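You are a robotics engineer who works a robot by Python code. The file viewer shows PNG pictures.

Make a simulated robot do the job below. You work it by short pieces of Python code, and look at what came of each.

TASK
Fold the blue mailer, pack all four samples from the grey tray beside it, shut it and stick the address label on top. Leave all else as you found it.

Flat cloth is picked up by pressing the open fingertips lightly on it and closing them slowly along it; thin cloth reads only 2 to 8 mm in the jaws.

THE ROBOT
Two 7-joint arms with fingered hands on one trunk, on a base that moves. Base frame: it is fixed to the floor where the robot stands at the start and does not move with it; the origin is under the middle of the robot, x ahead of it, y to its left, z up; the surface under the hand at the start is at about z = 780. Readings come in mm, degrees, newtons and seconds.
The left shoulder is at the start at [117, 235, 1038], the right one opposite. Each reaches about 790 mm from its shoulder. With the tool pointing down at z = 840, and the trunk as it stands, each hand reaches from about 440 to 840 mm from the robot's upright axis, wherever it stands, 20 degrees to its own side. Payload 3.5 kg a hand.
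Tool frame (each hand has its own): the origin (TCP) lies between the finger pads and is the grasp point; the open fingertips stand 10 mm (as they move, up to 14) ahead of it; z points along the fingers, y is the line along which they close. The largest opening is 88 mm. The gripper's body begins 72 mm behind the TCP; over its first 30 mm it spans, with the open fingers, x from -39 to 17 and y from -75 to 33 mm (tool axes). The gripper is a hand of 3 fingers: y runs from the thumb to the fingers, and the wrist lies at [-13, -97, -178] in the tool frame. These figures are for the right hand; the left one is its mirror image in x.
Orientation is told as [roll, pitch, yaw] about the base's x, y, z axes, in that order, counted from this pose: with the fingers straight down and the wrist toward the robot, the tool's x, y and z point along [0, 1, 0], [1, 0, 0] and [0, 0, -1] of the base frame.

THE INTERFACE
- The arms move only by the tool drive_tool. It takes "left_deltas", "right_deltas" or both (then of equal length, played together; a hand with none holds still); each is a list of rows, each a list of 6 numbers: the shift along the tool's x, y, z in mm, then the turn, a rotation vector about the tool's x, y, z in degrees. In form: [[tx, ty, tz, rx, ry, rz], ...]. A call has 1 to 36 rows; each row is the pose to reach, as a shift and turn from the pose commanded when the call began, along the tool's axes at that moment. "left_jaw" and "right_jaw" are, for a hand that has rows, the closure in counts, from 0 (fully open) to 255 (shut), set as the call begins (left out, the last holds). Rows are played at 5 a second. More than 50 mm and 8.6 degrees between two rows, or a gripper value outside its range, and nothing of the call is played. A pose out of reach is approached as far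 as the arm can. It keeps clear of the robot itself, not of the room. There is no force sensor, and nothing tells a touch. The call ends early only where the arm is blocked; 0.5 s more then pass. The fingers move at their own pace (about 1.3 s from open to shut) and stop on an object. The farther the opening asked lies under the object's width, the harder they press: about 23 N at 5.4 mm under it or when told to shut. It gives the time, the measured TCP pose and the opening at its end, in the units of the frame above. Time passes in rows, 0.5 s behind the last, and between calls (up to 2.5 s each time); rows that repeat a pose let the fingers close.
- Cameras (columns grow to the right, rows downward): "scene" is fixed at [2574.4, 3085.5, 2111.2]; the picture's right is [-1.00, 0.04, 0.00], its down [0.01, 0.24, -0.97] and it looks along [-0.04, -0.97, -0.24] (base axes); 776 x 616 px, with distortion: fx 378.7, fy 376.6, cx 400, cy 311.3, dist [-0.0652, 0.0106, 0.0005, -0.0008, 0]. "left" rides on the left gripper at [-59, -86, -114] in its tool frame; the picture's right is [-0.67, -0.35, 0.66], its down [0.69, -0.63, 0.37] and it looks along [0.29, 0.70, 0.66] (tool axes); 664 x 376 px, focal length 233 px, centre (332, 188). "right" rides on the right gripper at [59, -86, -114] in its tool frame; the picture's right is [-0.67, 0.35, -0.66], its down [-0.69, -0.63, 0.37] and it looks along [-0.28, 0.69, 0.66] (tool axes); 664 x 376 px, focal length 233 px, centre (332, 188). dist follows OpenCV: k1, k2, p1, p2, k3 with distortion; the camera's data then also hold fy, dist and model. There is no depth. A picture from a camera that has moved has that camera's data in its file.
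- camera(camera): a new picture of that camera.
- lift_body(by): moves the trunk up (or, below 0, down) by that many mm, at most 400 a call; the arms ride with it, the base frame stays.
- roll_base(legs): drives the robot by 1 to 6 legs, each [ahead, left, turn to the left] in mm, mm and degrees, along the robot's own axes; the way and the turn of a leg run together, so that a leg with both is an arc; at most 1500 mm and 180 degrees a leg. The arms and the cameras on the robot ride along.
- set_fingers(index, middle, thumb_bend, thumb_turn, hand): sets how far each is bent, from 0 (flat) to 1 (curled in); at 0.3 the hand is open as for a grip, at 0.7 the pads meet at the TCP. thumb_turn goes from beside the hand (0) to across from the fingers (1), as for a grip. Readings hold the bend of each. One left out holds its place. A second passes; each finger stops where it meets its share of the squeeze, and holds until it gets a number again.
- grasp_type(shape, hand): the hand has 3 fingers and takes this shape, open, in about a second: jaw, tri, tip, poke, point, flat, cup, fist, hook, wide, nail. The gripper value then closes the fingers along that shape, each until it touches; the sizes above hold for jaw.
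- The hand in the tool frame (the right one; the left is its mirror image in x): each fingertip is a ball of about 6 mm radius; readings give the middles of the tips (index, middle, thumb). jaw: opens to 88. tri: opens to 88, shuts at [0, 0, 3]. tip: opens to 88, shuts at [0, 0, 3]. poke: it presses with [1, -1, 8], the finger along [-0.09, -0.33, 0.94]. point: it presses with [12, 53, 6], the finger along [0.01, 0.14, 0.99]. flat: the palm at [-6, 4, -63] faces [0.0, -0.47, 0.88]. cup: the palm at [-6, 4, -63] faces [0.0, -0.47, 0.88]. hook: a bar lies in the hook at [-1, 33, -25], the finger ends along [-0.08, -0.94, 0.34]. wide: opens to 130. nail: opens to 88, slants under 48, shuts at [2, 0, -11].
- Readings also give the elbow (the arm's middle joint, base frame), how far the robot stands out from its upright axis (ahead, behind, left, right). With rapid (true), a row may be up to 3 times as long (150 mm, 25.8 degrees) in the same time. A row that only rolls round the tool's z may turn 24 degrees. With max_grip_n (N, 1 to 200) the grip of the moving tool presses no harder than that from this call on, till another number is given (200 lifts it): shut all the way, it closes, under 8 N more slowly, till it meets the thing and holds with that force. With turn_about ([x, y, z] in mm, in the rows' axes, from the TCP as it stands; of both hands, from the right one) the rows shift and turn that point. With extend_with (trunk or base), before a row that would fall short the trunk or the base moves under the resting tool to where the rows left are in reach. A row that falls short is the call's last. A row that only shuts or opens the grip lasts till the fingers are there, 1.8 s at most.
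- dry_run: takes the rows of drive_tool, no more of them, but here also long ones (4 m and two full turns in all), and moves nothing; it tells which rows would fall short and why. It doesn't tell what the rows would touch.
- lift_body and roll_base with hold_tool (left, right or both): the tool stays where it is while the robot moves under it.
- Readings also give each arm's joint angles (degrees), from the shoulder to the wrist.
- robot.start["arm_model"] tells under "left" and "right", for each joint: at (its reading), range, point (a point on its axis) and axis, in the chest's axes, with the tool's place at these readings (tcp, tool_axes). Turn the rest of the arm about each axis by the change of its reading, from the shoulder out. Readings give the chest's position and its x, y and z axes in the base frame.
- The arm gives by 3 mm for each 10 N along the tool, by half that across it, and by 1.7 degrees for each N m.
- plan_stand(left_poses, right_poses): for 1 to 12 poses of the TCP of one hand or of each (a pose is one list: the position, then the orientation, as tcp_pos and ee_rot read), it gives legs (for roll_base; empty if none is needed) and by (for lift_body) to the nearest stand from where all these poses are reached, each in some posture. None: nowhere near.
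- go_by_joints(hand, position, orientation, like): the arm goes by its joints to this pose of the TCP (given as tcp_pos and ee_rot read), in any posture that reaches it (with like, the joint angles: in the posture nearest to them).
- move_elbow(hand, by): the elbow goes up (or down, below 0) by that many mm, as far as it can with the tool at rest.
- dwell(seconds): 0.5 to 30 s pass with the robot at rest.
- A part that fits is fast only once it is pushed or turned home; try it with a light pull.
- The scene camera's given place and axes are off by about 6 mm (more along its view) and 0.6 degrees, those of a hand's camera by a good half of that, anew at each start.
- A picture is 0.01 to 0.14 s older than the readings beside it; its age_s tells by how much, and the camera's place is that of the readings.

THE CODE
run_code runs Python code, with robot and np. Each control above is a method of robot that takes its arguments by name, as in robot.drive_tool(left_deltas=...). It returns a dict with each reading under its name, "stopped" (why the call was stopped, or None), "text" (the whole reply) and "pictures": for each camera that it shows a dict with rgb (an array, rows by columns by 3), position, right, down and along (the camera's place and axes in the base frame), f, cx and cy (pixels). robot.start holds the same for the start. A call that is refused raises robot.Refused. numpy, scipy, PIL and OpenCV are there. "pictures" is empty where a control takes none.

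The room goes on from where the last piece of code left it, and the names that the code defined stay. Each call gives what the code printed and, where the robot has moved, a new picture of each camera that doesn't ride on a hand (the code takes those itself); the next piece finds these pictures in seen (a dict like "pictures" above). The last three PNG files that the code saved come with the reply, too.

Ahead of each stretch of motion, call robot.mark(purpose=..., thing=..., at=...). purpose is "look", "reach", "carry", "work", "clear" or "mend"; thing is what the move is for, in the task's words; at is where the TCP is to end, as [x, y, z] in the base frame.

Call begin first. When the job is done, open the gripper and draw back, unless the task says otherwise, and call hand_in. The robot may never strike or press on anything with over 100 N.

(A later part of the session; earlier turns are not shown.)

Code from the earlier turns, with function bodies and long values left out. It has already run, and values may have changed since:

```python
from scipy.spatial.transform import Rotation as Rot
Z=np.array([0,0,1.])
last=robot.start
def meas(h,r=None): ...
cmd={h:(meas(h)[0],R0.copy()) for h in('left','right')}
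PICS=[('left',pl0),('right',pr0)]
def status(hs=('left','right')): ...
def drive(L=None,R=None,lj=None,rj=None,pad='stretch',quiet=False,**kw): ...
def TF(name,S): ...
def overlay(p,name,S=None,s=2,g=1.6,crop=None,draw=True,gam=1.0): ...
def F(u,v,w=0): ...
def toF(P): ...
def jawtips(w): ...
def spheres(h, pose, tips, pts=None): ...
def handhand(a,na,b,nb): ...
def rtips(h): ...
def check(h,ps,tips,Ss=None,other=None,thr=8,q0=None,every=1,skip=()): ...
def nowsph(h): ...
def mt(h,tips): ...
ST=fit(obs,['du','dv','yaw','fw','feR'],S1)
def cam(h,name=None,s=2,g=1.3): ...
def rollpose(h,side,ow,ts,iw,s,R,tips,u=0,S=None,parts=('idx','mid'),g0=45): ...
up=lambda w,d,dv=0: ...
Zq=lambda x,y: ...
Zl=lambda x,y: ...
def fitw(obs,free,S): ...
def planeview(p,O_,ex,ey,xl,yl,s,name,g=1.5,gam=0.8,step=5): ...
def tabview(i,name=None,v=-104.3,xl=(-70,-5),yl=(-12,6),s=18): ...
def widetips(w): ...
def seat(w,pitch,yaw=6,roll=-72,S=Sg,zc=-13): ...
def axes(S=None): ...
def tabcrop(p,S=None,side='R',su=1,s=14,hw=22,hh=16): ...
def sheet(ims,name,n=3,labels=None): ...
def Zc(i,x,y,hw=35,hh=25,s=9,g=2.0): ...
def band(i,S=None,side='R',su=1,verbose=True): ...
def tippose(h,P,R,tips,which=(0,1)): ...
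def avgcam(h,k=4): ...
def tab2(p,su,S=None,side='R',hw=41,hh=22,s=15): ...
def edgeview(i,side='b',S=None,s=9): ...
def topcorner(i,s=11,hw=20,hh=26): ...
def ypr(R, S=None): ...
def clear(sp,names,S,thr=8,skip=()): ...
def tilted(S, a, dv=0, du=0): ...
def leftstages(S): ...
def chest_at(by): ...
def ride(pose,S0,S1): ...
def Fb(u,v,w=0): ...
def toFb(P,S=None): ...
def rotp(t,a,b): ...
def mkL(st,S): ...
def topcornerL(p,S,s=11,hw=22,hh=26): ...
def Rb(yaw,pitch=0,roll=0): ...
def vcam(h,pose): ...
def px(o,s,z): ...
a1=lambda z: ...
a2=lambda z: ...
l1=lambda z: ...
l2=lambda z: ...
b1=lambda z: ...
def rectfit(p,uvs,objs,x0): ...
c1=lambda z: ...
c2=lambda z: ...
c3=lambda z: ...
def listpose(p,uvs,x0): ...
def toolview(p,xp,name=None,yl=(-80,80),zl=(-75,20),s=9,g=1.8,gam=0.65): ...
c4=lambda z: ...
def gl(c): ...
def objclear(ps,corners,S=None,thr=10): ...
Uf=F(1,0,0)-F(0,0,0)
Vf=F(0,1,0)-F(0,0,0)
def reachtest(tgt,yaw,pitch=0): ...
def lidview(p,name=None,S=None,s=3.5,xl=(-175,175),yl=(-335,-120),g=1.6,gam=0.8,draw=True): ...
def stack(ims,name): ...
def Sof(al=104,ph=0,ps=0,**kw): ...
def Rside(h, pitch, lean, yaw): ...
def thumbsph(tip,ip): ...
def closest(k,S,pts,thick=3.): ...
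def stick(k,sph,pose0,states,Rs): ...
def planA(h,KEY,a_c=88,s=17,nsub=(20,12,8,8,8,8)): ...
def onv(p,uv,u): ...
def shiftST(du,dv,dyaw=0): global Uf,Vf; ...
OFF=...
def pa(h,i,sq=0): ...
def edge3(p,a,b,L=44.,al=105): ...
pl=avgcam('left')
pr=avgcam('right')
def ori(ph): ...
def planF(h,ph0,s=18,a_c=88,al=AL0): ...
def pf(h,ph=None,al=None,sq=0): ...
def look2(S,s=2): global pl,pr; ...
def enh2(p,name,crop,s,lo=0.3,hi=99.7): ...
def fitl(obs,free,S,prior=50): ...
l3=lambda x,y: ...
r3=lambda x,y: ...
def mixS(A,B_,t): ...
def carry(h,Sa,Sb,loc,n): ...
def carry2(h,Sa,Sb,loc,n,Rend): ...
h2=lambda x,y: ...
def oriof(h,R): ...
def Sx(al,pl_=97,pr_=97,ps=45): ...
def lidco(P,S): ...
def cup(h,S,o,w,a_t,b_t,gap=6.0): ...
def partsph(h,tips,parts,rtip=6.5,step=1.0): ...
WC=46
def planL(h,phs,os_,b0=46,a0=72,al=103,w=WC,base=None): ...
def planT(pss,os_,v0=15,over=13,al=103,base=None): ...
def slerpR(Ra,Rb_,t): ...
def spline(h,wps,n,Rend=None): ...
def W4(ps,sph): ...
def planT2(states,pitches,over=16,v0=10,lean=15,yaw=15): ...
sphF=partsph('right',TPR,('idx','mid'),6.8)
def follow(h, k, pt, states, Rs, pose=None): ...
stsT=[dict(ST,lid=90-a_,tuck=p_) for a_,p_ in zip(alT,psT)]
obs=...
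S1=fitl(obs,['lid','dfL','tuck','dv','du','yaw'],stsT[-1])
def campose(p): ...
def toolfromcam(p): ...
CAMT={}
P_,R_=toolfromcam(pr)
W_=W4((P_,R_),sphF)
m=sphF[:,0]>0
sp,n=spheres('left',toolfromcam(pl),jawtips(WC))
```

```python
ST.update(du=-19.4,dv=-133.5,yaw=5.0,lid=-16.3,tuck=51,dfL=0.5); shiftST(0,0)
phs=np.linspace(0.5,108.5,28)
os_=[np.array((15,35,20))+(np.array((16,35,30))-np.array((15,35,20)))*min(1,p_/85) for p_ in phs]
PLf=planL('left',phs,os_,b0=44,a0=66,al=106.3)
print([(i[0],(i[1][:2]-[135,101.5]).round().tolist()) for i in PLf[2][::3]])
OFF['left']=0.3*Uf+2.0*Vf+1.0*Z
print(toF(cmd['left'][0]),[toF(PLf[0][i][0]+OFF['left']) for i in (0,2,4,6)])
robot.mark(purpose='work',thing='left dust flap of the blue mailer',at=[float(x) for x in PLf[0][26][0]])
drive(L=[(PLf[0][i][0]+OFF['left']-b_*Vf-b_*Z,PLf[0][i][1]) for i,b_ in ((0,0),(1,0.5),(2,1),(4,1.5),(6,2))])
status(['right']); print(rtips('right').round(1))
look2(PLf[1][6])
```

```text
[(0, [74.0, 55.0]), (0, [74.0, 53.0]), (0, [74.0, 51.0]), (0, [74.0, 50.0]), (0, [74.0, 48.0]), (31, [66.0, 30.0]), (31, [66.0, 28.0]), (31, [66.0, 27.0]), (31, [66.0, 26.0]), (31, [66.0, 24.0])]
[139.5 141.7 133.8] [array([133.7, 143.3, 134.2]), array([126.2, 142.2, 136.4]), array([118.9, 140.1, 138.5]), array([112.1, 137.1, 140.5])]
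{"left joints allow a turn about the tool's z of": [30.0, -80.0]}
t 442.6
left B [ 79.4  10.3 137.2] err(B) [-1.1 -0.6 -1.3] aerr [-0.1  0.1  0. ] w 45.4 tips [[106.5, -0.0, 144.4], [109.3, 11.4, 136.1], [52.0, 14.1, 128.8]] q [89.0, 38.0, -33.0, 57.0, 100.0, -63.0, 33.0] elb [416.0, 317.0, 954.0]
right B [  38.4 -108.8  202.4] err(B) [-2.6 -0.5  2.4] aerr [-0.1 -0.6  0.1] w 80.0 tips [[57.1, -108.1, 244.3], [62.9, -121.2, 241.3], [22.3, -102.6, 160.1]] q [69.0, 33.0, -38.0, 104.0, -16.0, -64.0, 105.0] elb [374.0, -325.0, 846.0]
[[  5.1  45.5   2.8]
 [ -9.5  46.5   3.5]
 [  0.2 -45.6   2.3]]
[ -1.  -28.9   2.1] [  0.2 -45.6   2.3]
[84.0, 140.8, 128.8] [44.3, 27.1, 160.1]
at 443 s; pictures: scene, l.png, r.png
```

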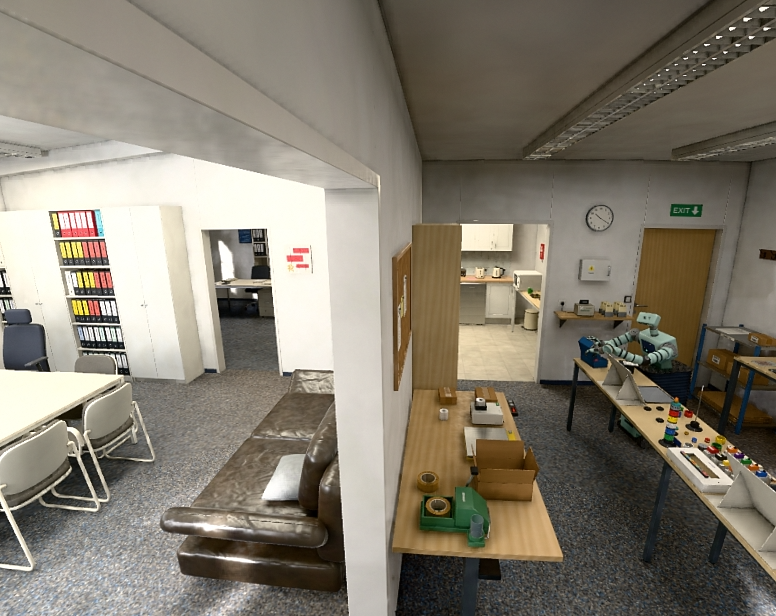

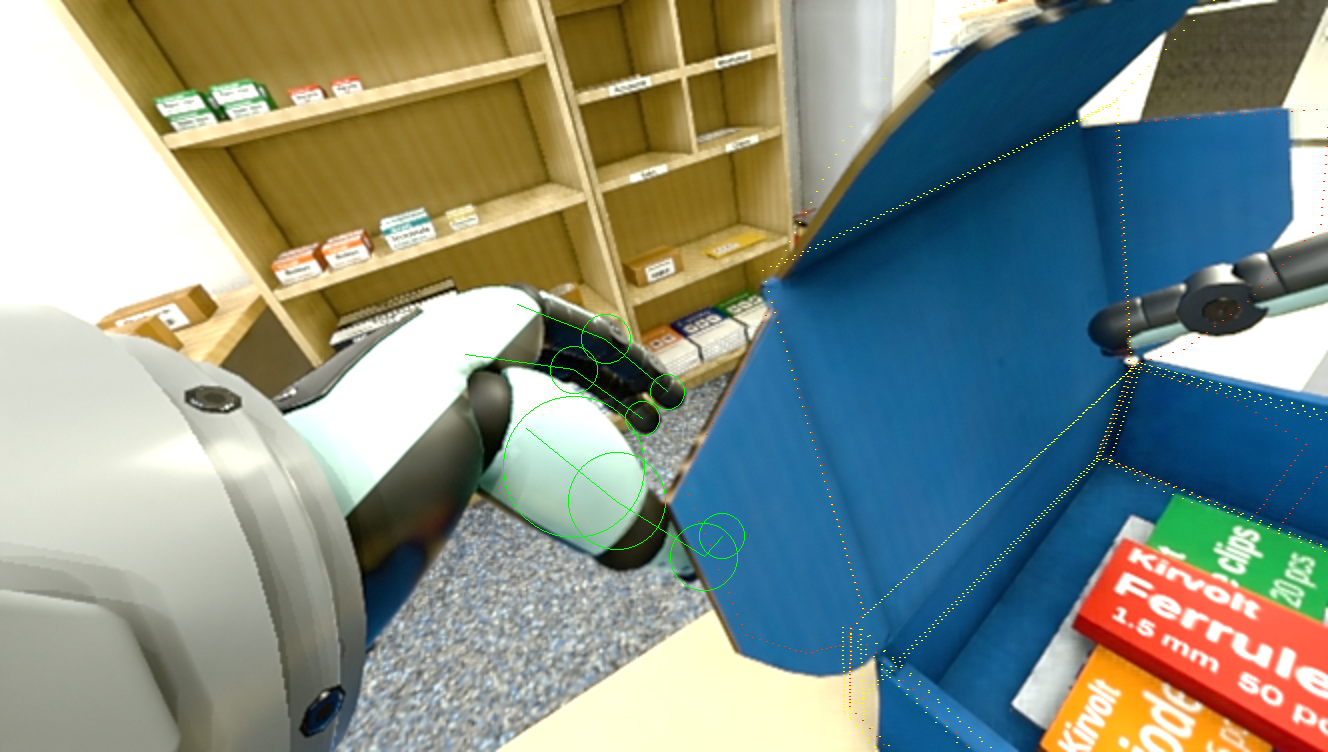

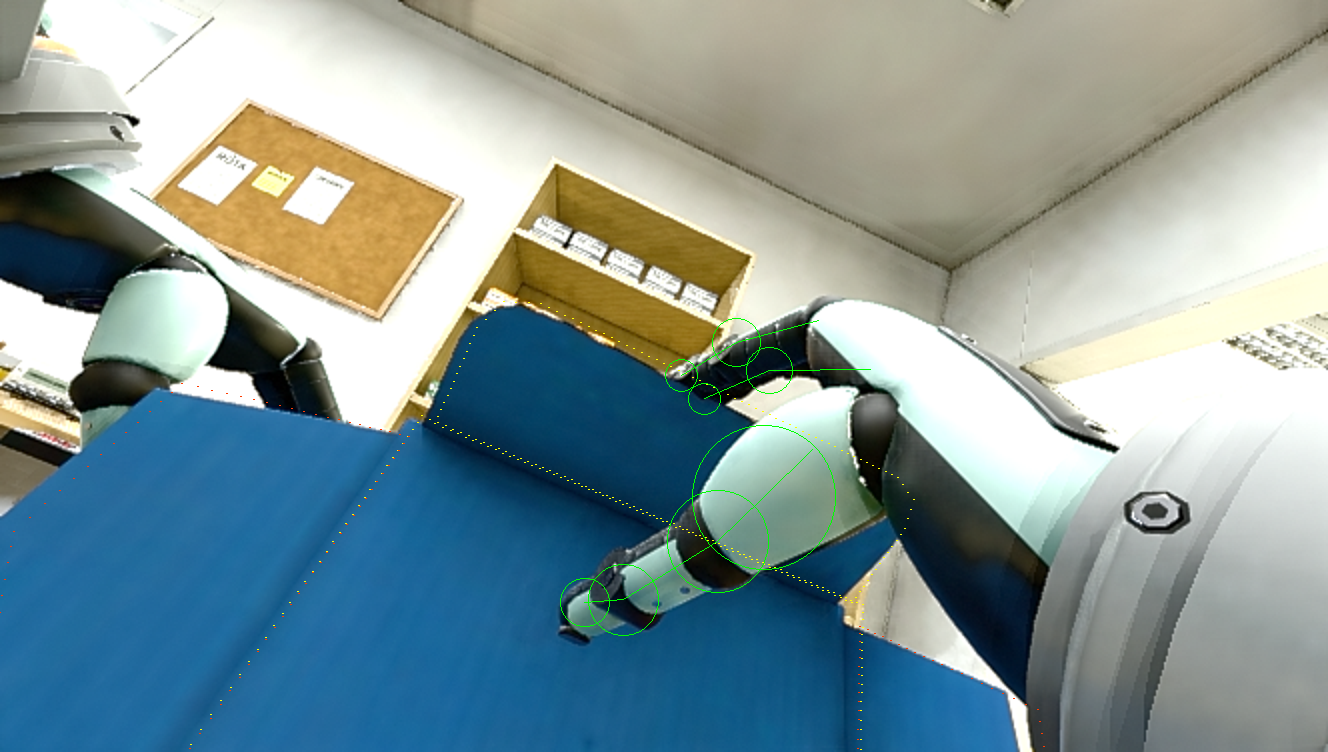

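```python
obs=[(pl,h2(672,500),'dfL',(236,160,0)),(pl,h2(738,651),'dfL',(192,160,0)),(pl,h2(770,286),'lid',(264,101.5,0)),(pl,h2(1132,362),'lid',(136,-103,0)),(pl,h2(877,656),'bw',(135,109,-3)),(pl,h2(1290,110),'dfR',(236,-160,0)),(pl,h2(1293,219),'dfR',(192,-160,0)),
(pl,h2(880,135),'tuck',(264,96,0),(306,95,0)),(pl,h2(790,268),'tuck',(264,96,0),(306,95,0)),(pl,h2(1150,42),'tuck',(264,-96,0),(306,-95,0)),
(pr,h2(161,390),'dfL',(236,160,0)),(pr,h2(408,419),'lid',(264,101.5,0)),(pr,h2(843,605),'lid',(264,-101.5,0)),(pr,h2(570,324),'tuck',(324.5,80,0),(324.5,0,0)),(pr,h2(660,369),'tuck',(324.5,80,0),(324.5,0,0)),(pr,h2(1006,692),'dfR',(236,-160,0))]
S1=fitl(obs,['lid','dfL','dfR','tuck','dv','du','yaw'],PLf[1][6])
S2=fitl(obs,['lid','dfL','dfR','tuck','dv','du','yaw','rx','dw'],PLf[1][6])
W_=W4(meas('right'),sphF); m=sphF[:,0]>0
print(closest('tuck',S1,W_[m]),closest('tuck',S1,W_[~m]))
print(closest('dfL',S1,W4(meas('left'),partsph('left',jawtips(WC),('thb',),6.3))))
```

```text
{'lid': -20.2, 'dfL': 12.1, 'dfR': 60.7, 'tuck': 56.9, 'dv': -139.9, 'du': -23.9, 'yaw': 9.1} res [-2.4  1.5  1.4  2.  -0.2 -0.4 -2.   0.7  0.4 -3.5 -0.5 -1.6  1.4 -1.7
  0.8 -0.6 -0.7 -0.8  1.4  1.8 -0.1 -0.1  0.  -0.7 -1.3  0.9  0.4]
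{'lid': -20.4, 'dfL': 11.8, 'dfR': 61.6, 'tuck': 57.1, 'dv': -139.4, 'du': -24.5, 'yaw': 9.2, 'rx': 0.3, 'dw': 0.1} res [-2.6  0.7  1.3  2.1  0.1 -1.  -2.   1.3  1.  -2.7 -0.7 -0.9  1.5 -1.
  0.8 -0.6 -0.9 -0.2  0.3  2.1 -0.6 -0.4  0.6 -0.3 -1.3  0.3  0.7]
(np.float64(1.7563033534427772), 50, array([324.5       ,  17.59203301,  -2.5       ]), array([0.36873022, 0.00676233, 0.92951186])) (np.float64(0.1917315696345856), 57, array([324.5       ,   1.96790156,  -2.5       ]), array([0.38649627, 0.00708815, 0.92226373]))
(np.float64(-1.557589670900665), 0, array([211.1587543 , 151.20516755,  -2.5       ]), array([ 0.91372825,  0.22607512, -0.33762511]))
at 443 s; pictures: none, as the robot has not moved
```

```python
ST.update({k:S1[k] for k in ('lid','dfL','dfR','tuck','dv','du','yaw')}); shiftST(0,0)
robot.mark(purpose='work',thing='tuck of the blue mailer',at=[float(x) for x in cmd['right'][0]])
p_,R_=cmd['right']
drive(R=[(p_+k*0.5*Uf,R_) for k in (1,2,3,4,4)],rj=255)
print(rtips('right').round(1))
look2(dict(ST,tuck=100))
```

```text
{"right joints allow a turn about the tool's z of": [80.0, -310.0]}
t 449.3
right B [  39.5 -109.2  202.2] err(B) [-3.5 -1.2  2.2] aerr [-0.1 -0.5  0. ] w 32.0 tips [[55.3, -106.0, 228.8], [55.3, -120.6, 225.2], [38.0, -112.8, 222.7]] q [69.0, 33.0, -38.0, 103.0, -16.0, -64.0, 105.0] elb [382.0, -324.0, 847.0]
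[[ 4.5 30.2  6.3]
 [-9.7 28.5  1.6]
 [ 2.4 18.5 -9.4]]
[  0.5 -28.5   2.4] [ 2.4 18.5 -9.4]
[99.2, 138.3, 129.0] [65.4, 17.0, 222.7]
at 449 s; pictures: scene, l.png, r.png
```

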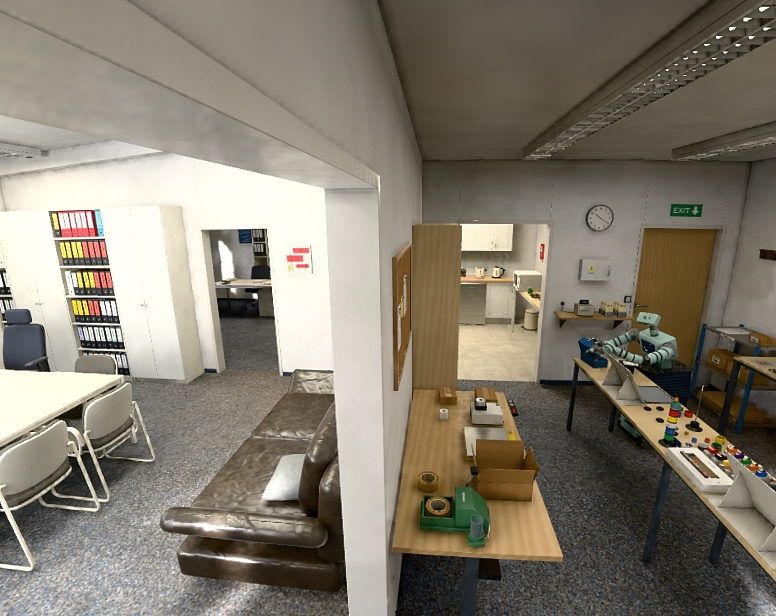

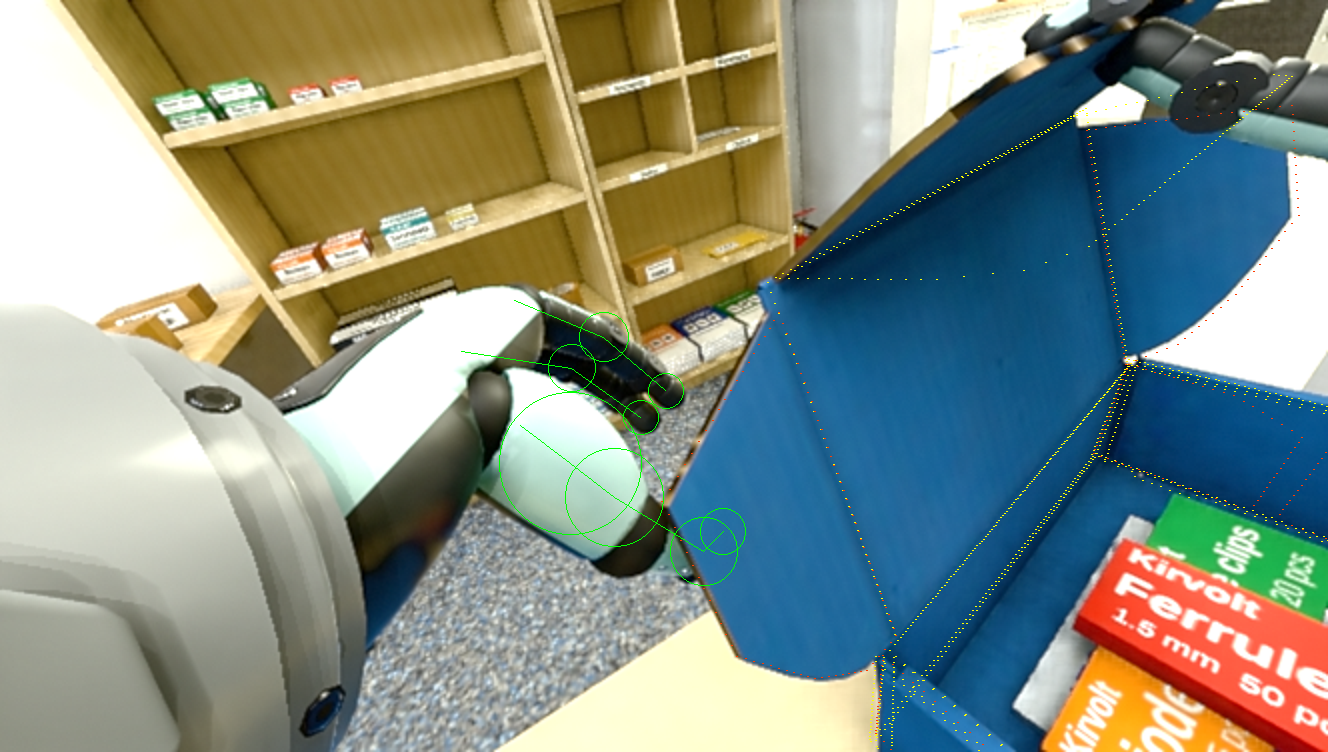

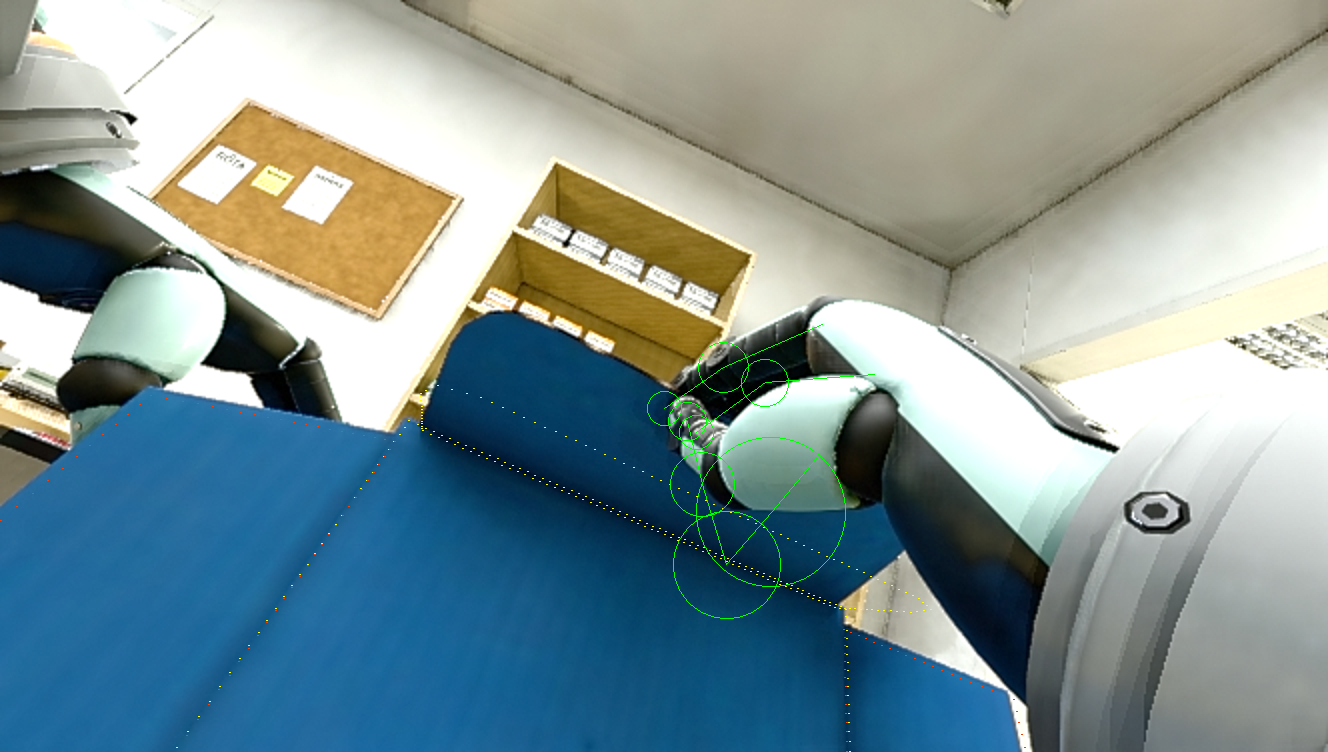

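```python
overlay(pl,'l.png',crop=(480,0,664,100),s=6,draw=False,g=2.0,gam=0.7);overlay(pr,'r.png',crop=(300,150,440,260),s=8,draw=False,g=2.0,gam=0.7)
obs=[(pl,h2(669,503),'dfL',(236,160,0)),(pl,h2(737,657),'dfL',(192,160,0)),(pl,h2(766,288),'lid',(264,101.5,0)),(pl,h2(1131,360),'lid',(136,-103,0)),(pl,h2(877,657),'bw',(135,109,-3)),(pl,h2(1291,217),'dfR',(192,-160,0)),
(pl,h2(900,165),'tuck',(264,96,0),(306,95,0)),(pl,h2(790,270),'tuck',(264,96,0),(306,95,0)),
(pr,h2(156,388),'dfL',(236,160,0)),(pr,h2(406,421),'lid',(264,101.5,0)),(pr,h2(842,607),'lid',(264,-101.5,0)),(pr,h2(570,336),'tuck',(324.5,80,0),(324.5,0,0)),(pr,h2(660,382),'tuck',(324.5,80,0),(324.5,0,0)),(pr,h2(1006,691),'dfR',(236,-160,0))]
S1=fitl(obs,['lid','dfL','dfR','tuck','dv','du','yaw'],ST)
R_,t_=TF('tuck',S1); print([(R_.T@(meas('right')[0]+meas('right')[1]@t-t_)).round(1) for t in rtips('right')])
print(last['text'])
```

```text
{'lid': -20.5, 'dfL': 12.4, 'dfR': 63.5, 'tuck': 66.9, 'dv': -140.9, 'du': -23.4, 'yaw': 9.6} res [-1.8  0.5  2.   1.2  0.6 -2.5 -3.   1.3  0.5 -2.8  1.8 -1.   1.7  0.2
 -3.5  3.3  1.1  0.1  0.1  0.7 -2.1 -2.2  0.4  2.1]
[array([311.6,  21.2, -10.9]), array([310.8,   6.8,  -6.5]), array([320.6,  17.3,   6.2])]
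taken
at 449 s; pictures: l.png, r.png
```

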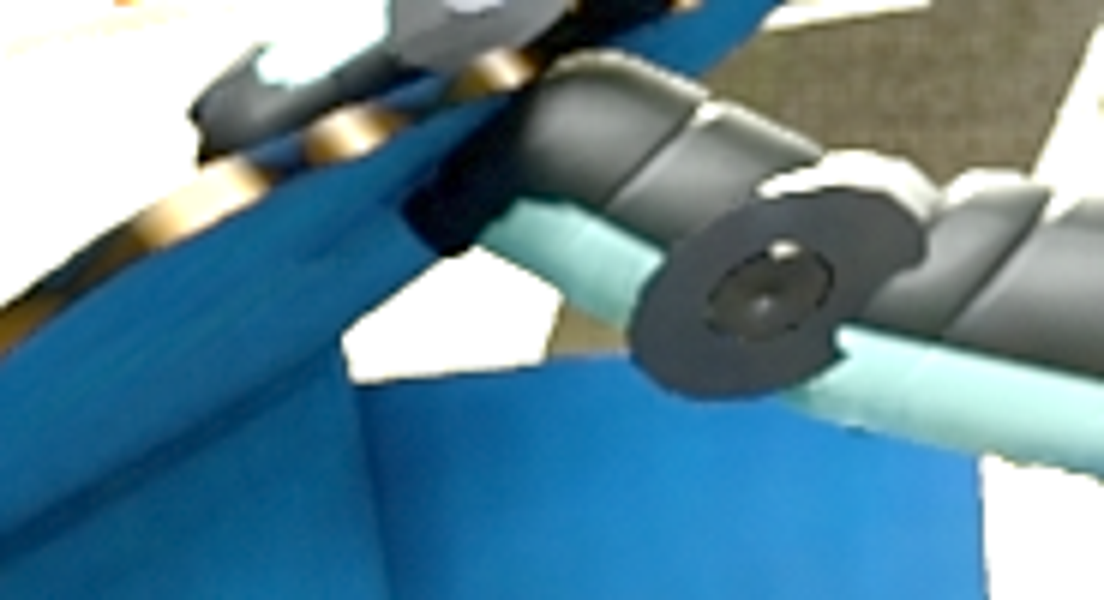

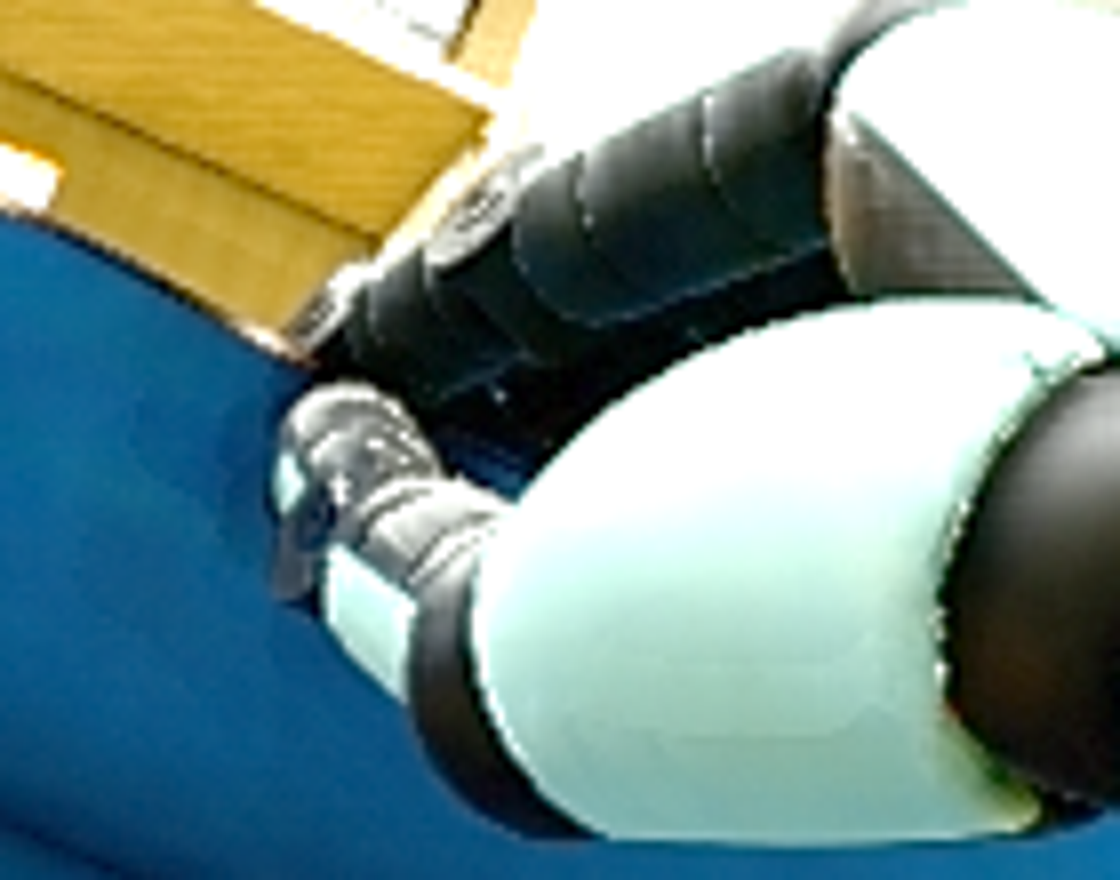

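```python
ST.update({k:S1[k] for k in ('lid','dfL','dfR','tuck','dv','du','yaw')}); shiftST(0,0)
print(oriof('left',cmd['left'][1]))
sphL=partsph('left',jawtips(WC),('thb',),6.3)
def planL2(phs,o1,al,ph1=85):
    o0=oriof('left',cmd['left'][1]); sts=[dict(ST,lid=90-a_,dfL=p_) for p_,a_ in zip(phs,np.broadcast_to(al,len(phs)))]
    Rs=[Rside('left',*(o0+(np.array(o1)-o0)*min(1,(p_-phs[0])/(ph1-phs[0])))) for p_ in phs]
    ps,info=stick('dfL',sphL,meas('left'),sts,Rs); d=cmd['left'][0]-ps[0][0]; print('offset',toF(F(0,0)+d))
    return [(p_+d,R_) for p_,R_ in ps],sts,info
phs=np.arange(12.4,109,4.)
PLf=planL2(phs,(16,35,32),110.5)
check('left',PLf[0],jawtips(WC),Ss=PLf[1],thr=7,every=6)
robot.mark(purpose='work',thing='left dust flap of the blue mailer',at=[float(x) for x in PLf[0][-1][0]])
drive(L=[PLf[0][i] for i in (1,2,3,5,7)])
status(['right']); print(rtips('right').round(1))
look2(PLf[1][7])
```

```text
[15.3 35.  27.5]
offset [0.7 0.8 1.9]
0 [90, 37, -33, 55, 101, -64, 31]  ez 954 {'thb-dfL': 0.1} 
6 [88, 39, -33, 61, 100, -64, 35]  ez 950 {'thb-dfL': 0.5} 
12 [88, 39, -34, 64, 100, -64, 36]  ez 949 {'thb-dfL': 1.0} 
18 [89, 38, -34, 63, 101, -64, 36]  ez 949 {'thb-dfL': 1.1} 
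24 [89, 37, -34, 63, 100, -64, 36]  ez 950 {'thb-dfL': 1.1} 
{"left joints allow a turn about the tool's z of": [40.0, -80.0]}
t 450.9
left B [ 62.6  -3.7 144.3] err(B) [-0.1 -0.9 -1.8] aerr [-0.1 -0.1 -0. ] w 47.3 tips [[89.3, -14.7, 151.7], [92.5, -3.4, 143.4], [34.8, 0.1, 134.2]] q [88.0, 40.0, -36.0, 64.0, 101.0, -62.0, 36.0] elb [416.0, 330.0, 952.0]
right B [  39.8 -109.   201.9] err(B) [-3.2 -1.   1.9] aerr [-0.2 -0.5  0.1] w 18.3 tips [[53.4, -106.5, 229.2], [56.8, -119.1, 224.9], [41.4, -111.1, 226.0]] q [69.0, 33.0, -38.0, 103.0, -16.0, -64.0, 105.0] elb [378.0, -324.0, 848.0]
[[ 4.7 30.   3.9]
 [-8.9 28.8  3.1]
 [ 3.7 22.9 -7.2]]
[ -1.1 -29.6   3.7] [ 3.7 22.9 -7.2]
[81.0, 129.2, 134.2] [68.9, 18.5, 226.0]
at 451 s; pictures: scene, l.png, r.png
```

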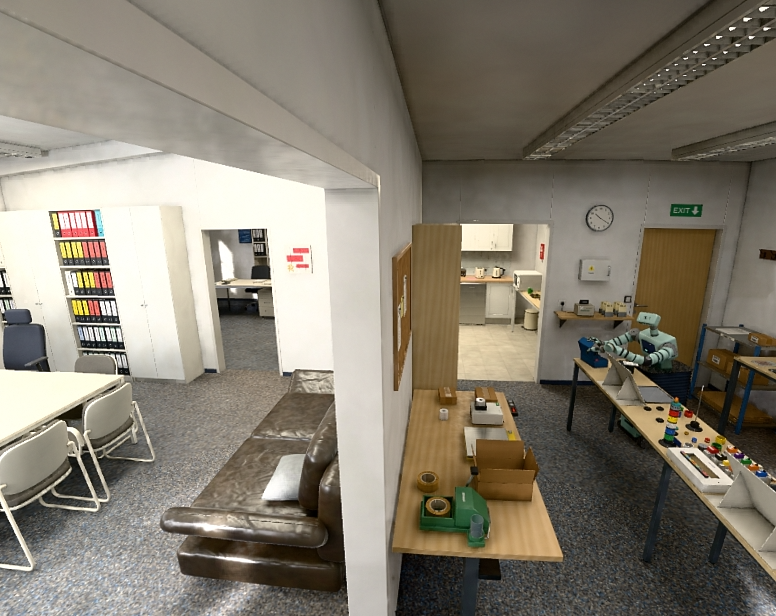

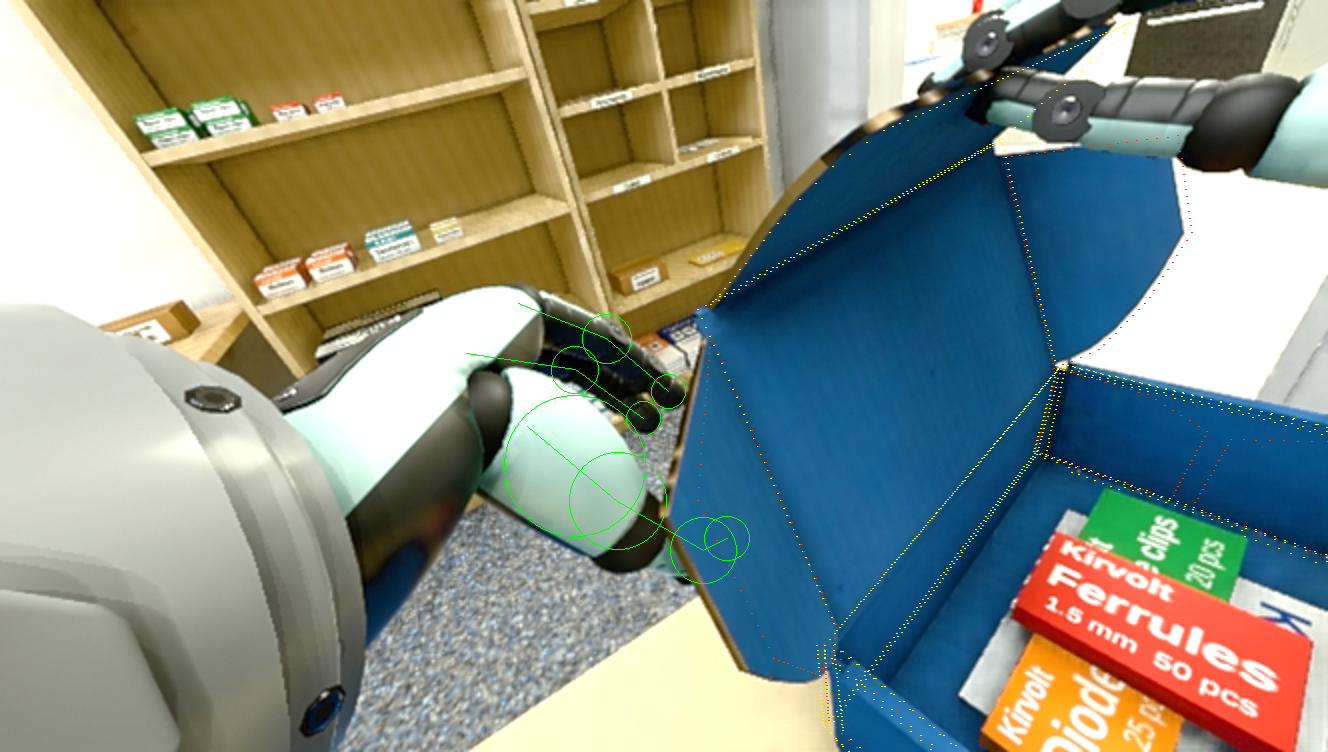

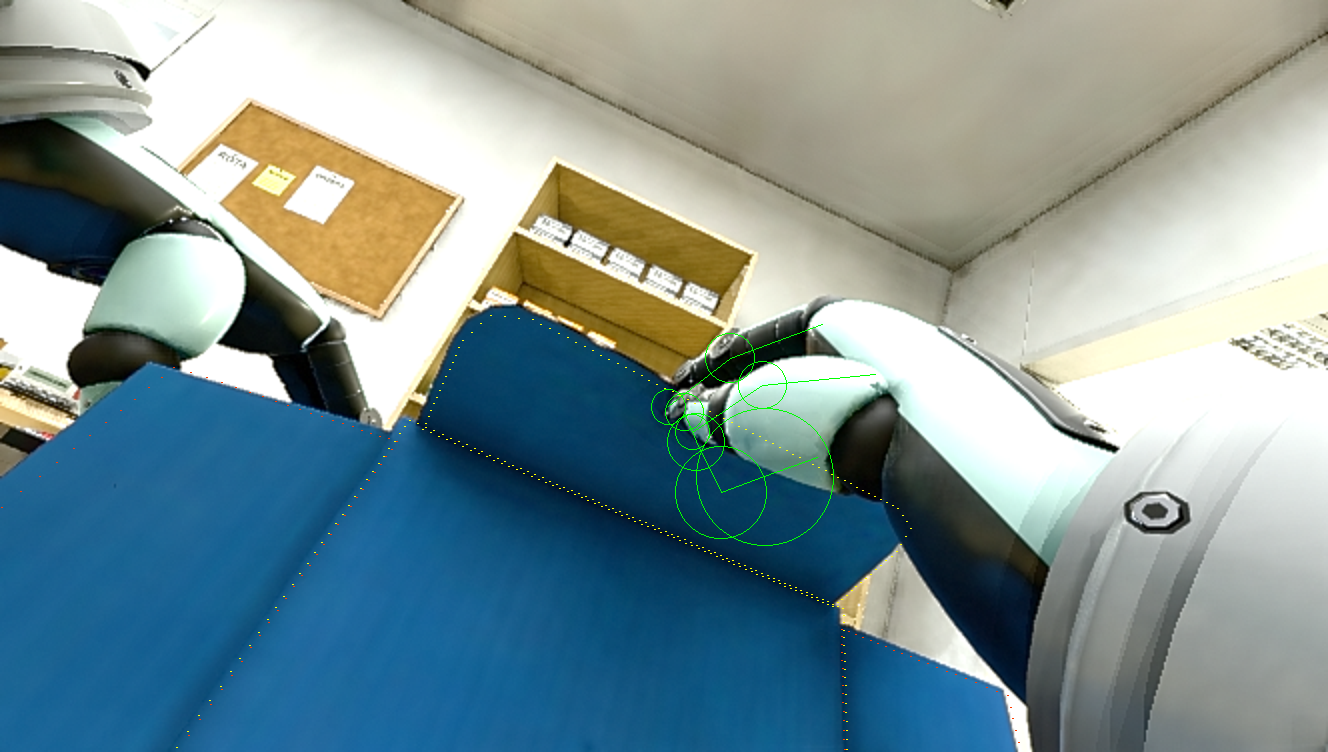

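```python
drive(L=[PLf[0][i] for i in (9,11,13,15,17,19,21)])
status(['right']); print(rtips('right').round(1))
look2(PLf[1][21])
```

```text
{"left joints allow a turn about the tool's z of": [40.0, -90.0]}
t 452.8
left B [ 54.2 -29.8 147.9] err(B) [-1.3 -1.7 -2.5] aerr [0.4 0.1 0.1] w 46.6 tips [[80.4, -42.0, 155.3], [84.1, -30.8, 147.0], [24.6, -25.8, 139.7]] q [89.0, 39.0, -36.0, 65.0, 101.0, -63.0, 37.0] elb [418.0, 321.0, 957.0]
right B [  41.2 -109.   202.1] err(B) [-1.8 -1.   2.1] aerr [-0.3 -0.4  0.1] w 17.6 tips [[54.9, -106.5, 229.4], [58.2, -119.0, 225.1], [40.3, -110.5, 226.8]] q [69.0, 33.0, -38.0, 103.0, -16.0, -64.0, 105.0] elb [378.0, -324.0, 848.0]
[[ 4.7 30.   3.9]
 [-8.9 28.8  3.1]
 [ 5.2 22.3 -9.3]]
[  1.4 -30.8   2.7] [ 5.2 22.3 -9.3]
[66.6, 105.4, 139.7] [67.9, 19.3, 226.8]
at 453 s; pictures: scene, l.png, r.png
```

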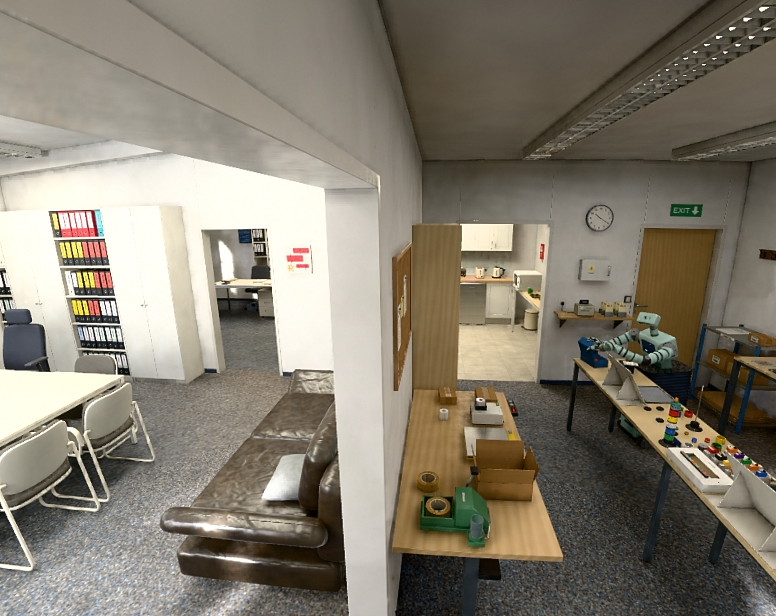

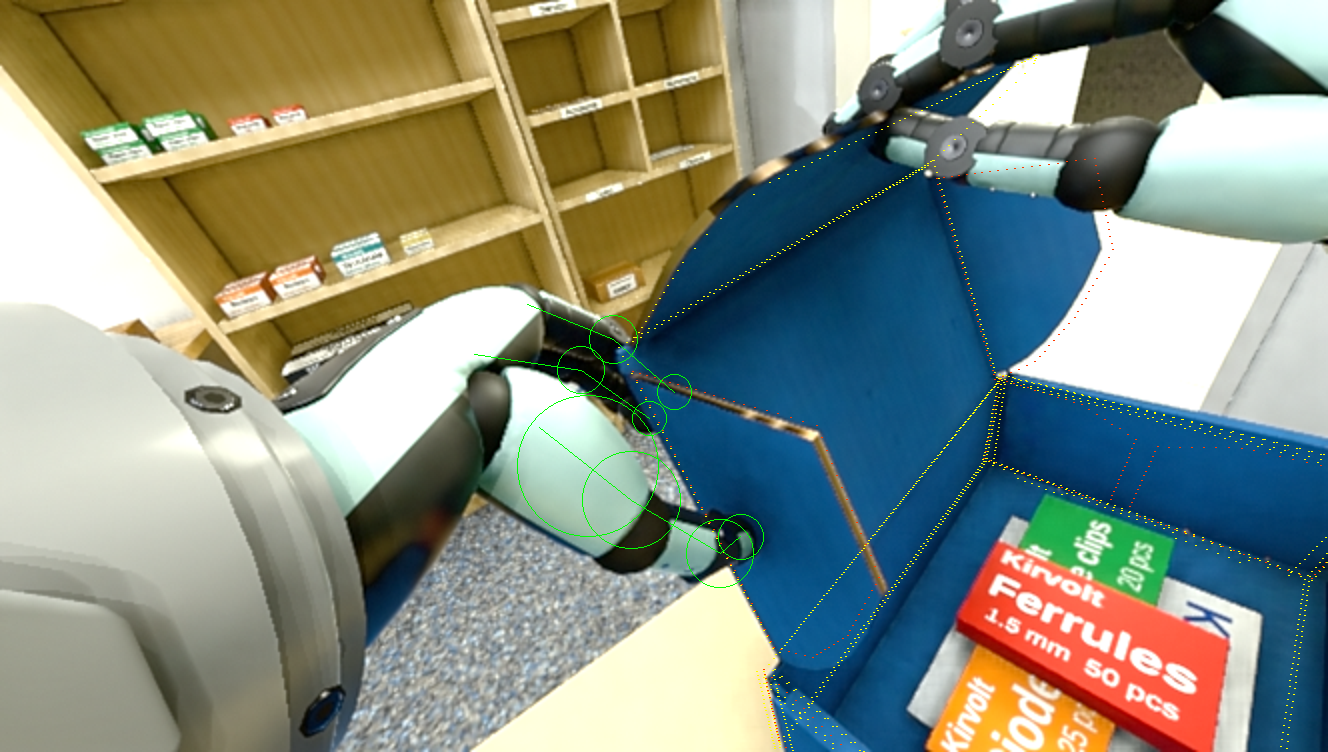

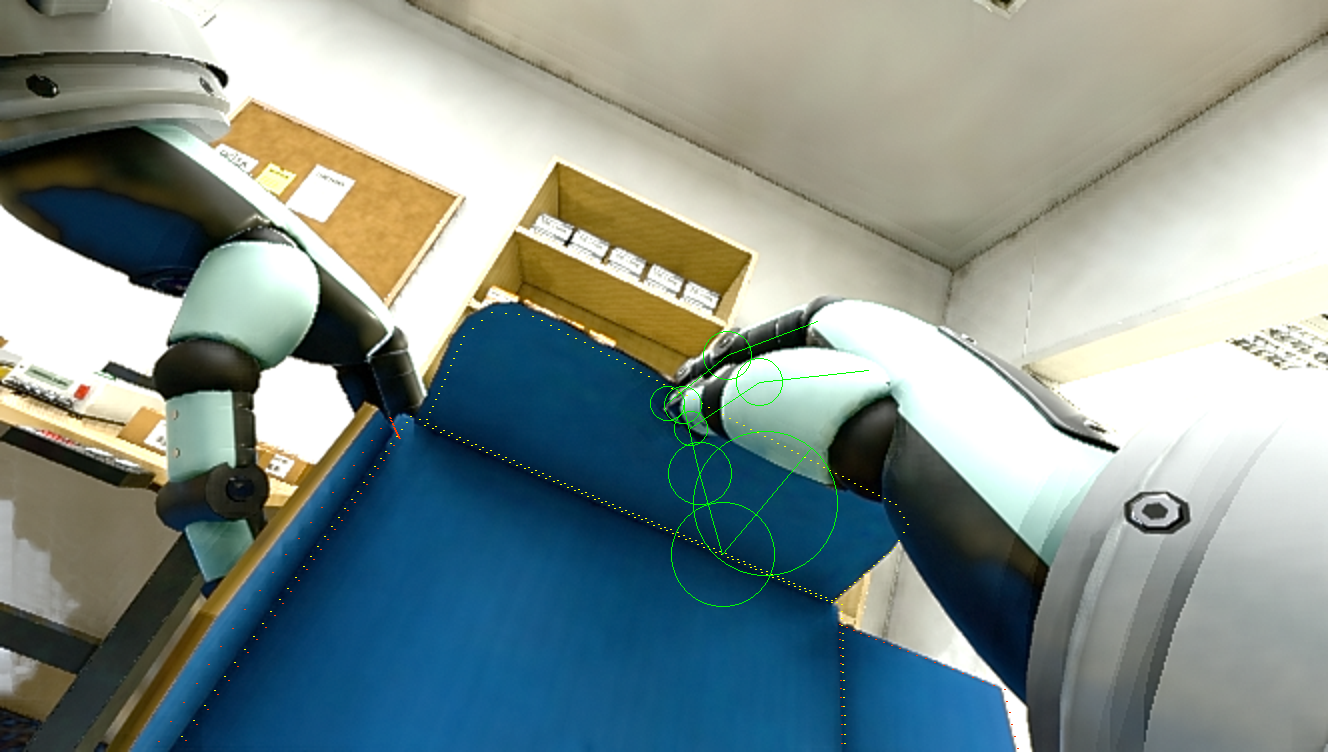

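```python
obs=[(pl,h2(820,433),'dfL',(236,160,0)),(pl,h2(887,592),'dfL',(192,160,0)),(pl,h2(622,350),'lid',(264,101.5,-3)),(pl,h2(1003,376),'lid',(136,-103,0)),(pl,h2(769,677),'bw',(135,109,-3)),(pl,h2(1101,247),'dfR',(192,-160,0)),(pl,h2(1308,577),'floor',(-66,-105,0)),
(pl,h2(700,228),'tuck',(264,96,0),(306,95,0)),
(pr,h2(376,408),'dfL',(236,160,0)),(pr,h2(838,607),'lid',(264,-101.5,0)),(pr,h2(570,328),'tuck',(324.5,80,0),(324.5,0,0)),(pr,h2(660,376),'tuck',(324.5,80,0),(324.5,0,0)),(pr,h2(1001,688),'dfR',(236,-160,0))]
S1=fitl(obs,['lid','dfL','dfR','tuck','dv','du','yaw'],PLf[1][21])
ST.update({k:S1[k] for k in ('lid','dfL','dfR','tuck','dv','du','yaw')}); shiftST(0,0)
print([lidco(meas('left')[0]+meas('left')[1]@t,ST).round(1) for t in np.array(last['left_fingertips'])])
TPC=np.array(jawtips(WC))
def cupgap(h,S,o,a_t,b_t):
    ps=cup(h,S,o,WC,a_t,b_t,gap=6.3); return closest('lid',S,W4(ps,partsph(h,TPC,('idx','mid'),6.8)))[0],ps
from scipy.optimize import brentq
for a_t,b_t,yaw in ((70,33,32),(80,33,32),(80,28,40)):
  print('--',a_t,b_t,yaw)
  for al in (110,100,90,80,70,60,50,42):
    S=Sx(al,97,97,45); out=[]
    for pit_ in (0,8,16,24,32):
        g,ps=cupgap('left',S,(pit_,35,yaw),a_t,b_t); out.append((pit_,round(g,1),lidco(ps[0]+ps[1]@mt('left',TPC)[0],S).round().astype(int).tolist()[:2]))
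    print(al,out)
```

```text
{'lid': -21.7, 'dfL': 91.6, 'dfR': 58.7, 'tuck': 63.7, 'dv': -144.5, 'du': -25.2, 'yaw': 11.1} res [-0.   1.2  1.1 -0.1 -0.8  1.1 -2.1  0.8  1.  -2.2  1.4 -1.2  0.1  0.6
  0.6  0.1  0.1 -0.3 -0.7 -1.  -1.  -0.2  1.3]
[array([102.3,  80.2,  19. ]), array([96.8, 90.5, 27.4]), array([ 68.8, 106.8, -23.2])]
-- 70 33 32
110 [(0, np.float64(1.0), [88, 71]), (8, np.float64(-0.3), [95, 75]), (16, np.float64(-1.5), [102, 80]), (24, np.float64(-4.2), [108, 85]), (32, np.float64(-6.8), [113, 91])]
100 [(0, np.float64(3.5), [81, 71]), (8, np.float64(4.4), [88, 75]), (16, np.float64(3.0), [94, 80]), (24, np.float64(1.7), [100, 85]), (32, np.float64(0.7), [106, 91])]
90 [(0, np.float64(4.7), [73, 71]), (8, np.float64(6.7), [79, 75]), (16, np.float64(7.8), [86, 80]), (24, np.float64(7.8), [92, 85]), (32, np.float64(6.8), [98, 91])]
80 [(0, np.float64(4.5), [64, 71]), (8, np.float64(7.6), [71, 75]), (16, np.float64(9.7), [77, 80]), (24, np.float64(10.8), [83, 85]), (32, np.float64(10.9), [89, 91])]
70 [(0, np.float64(2.8), [56, 71]), (8, np.float64(7.0), [62, 75]), (16, np.float64(10.1), [68, 80]), (24, np.float64(12.3), [74, 85]), (32, np.float64(13.4), [79, 91])]
60 [(0, np.float64(-0.2), [49, 71]), (8, np.float64(4.8), [54, 75]), (16, np.float64(9.0), [59, 80]), (24, np.float64(12.1), [64, 85]), (32, np.float64(14.2), [70, 91])]
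50 [(0, np.float64(-5.2), [42, 71]), (8, np.float64(0.7), [46, 75]), (16, np.float64(5.8), [50, 80]), (24, np.float64(9.9), [55, 85]), (32, np.float64(13.0), [60, 91])]
42 [(0, np.float64(-6.8), [37, 71]), (8, np.float64(-4.5), [40, 75]), (16, np.float64(1.1), [43, 80]), (24, np.float64(5.8), [48, 85]), (32, np.float64(9.6), [52, 91])]
-- 80 33 32
110 [(0, np.float64(1.0), [98, 71]), (8, np.float64(0.6), [105, 75]), (16, np.float64(-0.6), [112, 80]), (24, np.float64(-3.5), [118, 85]), (32, np.float64(-6.8), [123, 91])]
100 [(0, np.float64(3.5), [91, 71]), (8, np.float64(4.4), [98, 75]), (16, np.float64(4.3), [104, 80]), (24, np.float64(3.2), [110, 85]), (32, np.float64(0.8), [116, 91])]
90 [(0, np.float64(4.7), [83, 71]), (8, np.float64(6.7), [89, 75]), (16, np.float64(7.8), [96, 80]), (24, np.float64(7.8), [102, 85]), (32, np.float64(6.8), [108, 91])]
80 [(0, np.float64(4.5), [74, 71]), (8, np.float64(7.6), [81, 75]), (16, np.float64(9.7), [87, 80]), (24, np.float64(10.8), [93, 85]), (32, np.float64(10.9), [99, 91])]
70 [(0, np.float64(2.8), [66, 71]), (8, np.float64(7.0), [72, 75]), (16, np.float64(10.1), [78, 80]), (24, np.float64(12.3), [84, 85]), (32, np.float64(13.4), [89, 91])]
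60 [(0, np.float64(-0.2), [59, 71]), (8, np.float64(4.8), [64, 75]), (16, np.float64(9.0), [69, 80]), (24, np.float64(12.1), [74, 85]), (32, np.float64(14.2), [80, 91])]
50 [(0, np.float64(-5.2), [52, 71]), (8, np.float64(0.7), [56, 75]), (16, np.float64(5.8), [60, 80]), (24, np.float64(9.9), [65, 85]), (32, np.float64(13.0), [70, 91])]
42 [(0, np.float64(-6.8), [47, 71]), (8, np.float64(-4.5), [50, 75]), (16, np.float64(1.1), [53, 80]), (24, np.float64(5.8), [58, 85]), (32, np.float64(9.6), [62, 91])]
-- 80 28 40
110 [(0, np.float64(1.0), [97, 66]), (8, np.float64(1.2), [104, 69]), (16, np.float64(0.5), [110, 74]), (24, np.float64(-0.9), [117, 79]), (32, np.float64(-4.0), [122, 85])]
100 [(0, np.float64(3.3), [90, 66]), (8, np.float64(4.7), [97, 69]), (16, np.float64(5.3), [103, 74]), (24, np.float64(4.9), [110, 79]), (32, np.float64(3.6), [115, 85])]
90 [(0, np.float64(4.4), [83, 66]), (8, np.float64(7.0), [89, 69]), (16, np.float64(8.7), [96, 74]), (24, np.float64(9.4), [102, 79]), (32, np.float64(9.2), [108, 85])]
80 [(0, np.float64(4.2), [75, 66]), (8, np.float64(7.9), [81, 69]), (16, np.float64(10.7), [88, 74]), (24, np.float64(12.5), [94, 79]), (32, np.float64(13.3), [99, 85])]
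70 [(0, np.float64(2.8), [68, 66]), (8, np.float64(7.5), [74, 69]), (16, np.float64(11.3), [79, 74]), (24, np.float64(14.1), [85, 79]), (32, np.float64(15.9), [90, 85])]
60 [(0, np.float64(0.2), [62, 66]), (8, np.float64(5.7), [66, 69]), (16, np.float64(10.4), [71, 74]), (24, np.float64(14.2), [76, 79]), (32, np.float64(16.9), [81, 85])]
50 [(0, np.float64(-3.6), [55, 66]), (8, np.float64(2.6), [59, 69]), (16, np.float64(8.1), [63, 74]), (24, np.float64(12.7), [67, 79]), (32, np.float64(16.3), [72, 85])]
42 [(0, np.float64(-6.8), [51, 66]), (8, np.float64(-1.9), [53, 69]), (16, np.float64(4.1), [57, 74]), (24, np.float64(9.4), [60, 79]), (32, np.float64(13.7), [64, 85])]
at 453 s; pictures: none, as the robot has not moved
```

```python
al=90-ST['lid']
phs=np.r_[91.6,np.arange(96,129,4.)]
PLo=planL2(phs,(16,38,27),al,ph1=128)
check('left',PLo[0],TPC,Ss=PLo[1],thr=9,every=3); print([(i[0],(i[1][:2]-[135,101.5]).round().tolist()) for i in PLo[2][::3]])
b=nowsph('right')
print(handhand(*spheres('left',PLo[0][-1],TPC),*b))
OC=(10,35,32)
restL=cup('left',dict(ST,dfL=52),OC,WC,70,40,gap=8)
midL=cup('left',dict(ST,dfL=75),(13,36,30),WC,69,27,gap=6.3)
for nm,p_,S in (('mid',midL,dict(ST,dfL=75)),('rest',restL,dict(ST,dfL=58))): print(nm,toF(p_[0])); check('left',[p_],TPC,Ss=[S],thr=12)
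print(toF(PLo[0][-1][0]),toF(cmd['left'][0]))
```

```text
offset [1.6 0.3 2.5]
0 [90, 38, -36, 63, 101, -63, 36]  ez 955 {'thb-dfL': 0.6} 
3 [89, 38, -37, 65, 99, -61, 39]  ez 952 {'thb-dfL': 0.5} 
6 [89, 39, -37, 66, 96, -59, 43]  ez 951 {'thb-dfL': 0.3} 
9 [88, 39, -38, 68, 93, -58, 47]  ez 950 {'thb-dfL': 0.2} 
[(31, [69.0, 19.0]), (31, [69.0, 18.0]), (31, [69.0, 17.0]), (31, [69.0, 16.0])]
(85.3, 'idx', 'idx')
mid [ 96.4 106.8 147.9]
0 [89, 40, -37, 66, 101, -64, 40]  ez 955 {'idx-lid': 8.1, 'idx-tuck': 10.9, 'thb-dfL': 0.8, 'idx-dfL': 11.9} 
rest [ 94.9 122.3 148.3]
0 [91, 40, -36, 61, 108, -70, 35]  ez 963 {'idx-lid': 9.1, 'thb-dfL': 6.6, 'idx-dfL': 9.1} 
[104.6  91.1 148.9] [101.6  98.6 150.4]
at 453 s; pictures: none, as the robot has not moved
```

```python
robot.mark(purpose='work',thing='left dust flap of the blue mailer',at=[float(x) for x in PLo[0][-1][0]])
drive(L=[PLo[0][3],(PLo[0][6][0]-0.7*Vf,PLo[0][6][1]),(PLo[0][9][0]-1.5*Vf,PLo[0][9][1])])
look2(PLo[1][9])
```

```text
{"left joints allow a turn about the tool's z of": [50.0, -80.0]}
t 453.8
left B [ 60.2 -36.2 147.5] err(B) [ 0.   0.2 -1.4] aerr [-0.  -0.1 -0.1] w 46.0 tips [[87.7, -45.0, 155.1], [90.0, -33.9, 146.2], [31.2, -35.0, 138.8]] q [88.0, 39.0, -38.0, 69.0, 93.0, -58.0, 48.0] elb [415.0, 321.0, 951.0]
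[  0.1 -30.2   2.9] [ 5.  23.  -9.2]
[76.4, 96.5, 138.8] [71.6, 20.1, 227.1]
at 454 s; pictures: scene, l.png, r.png
```

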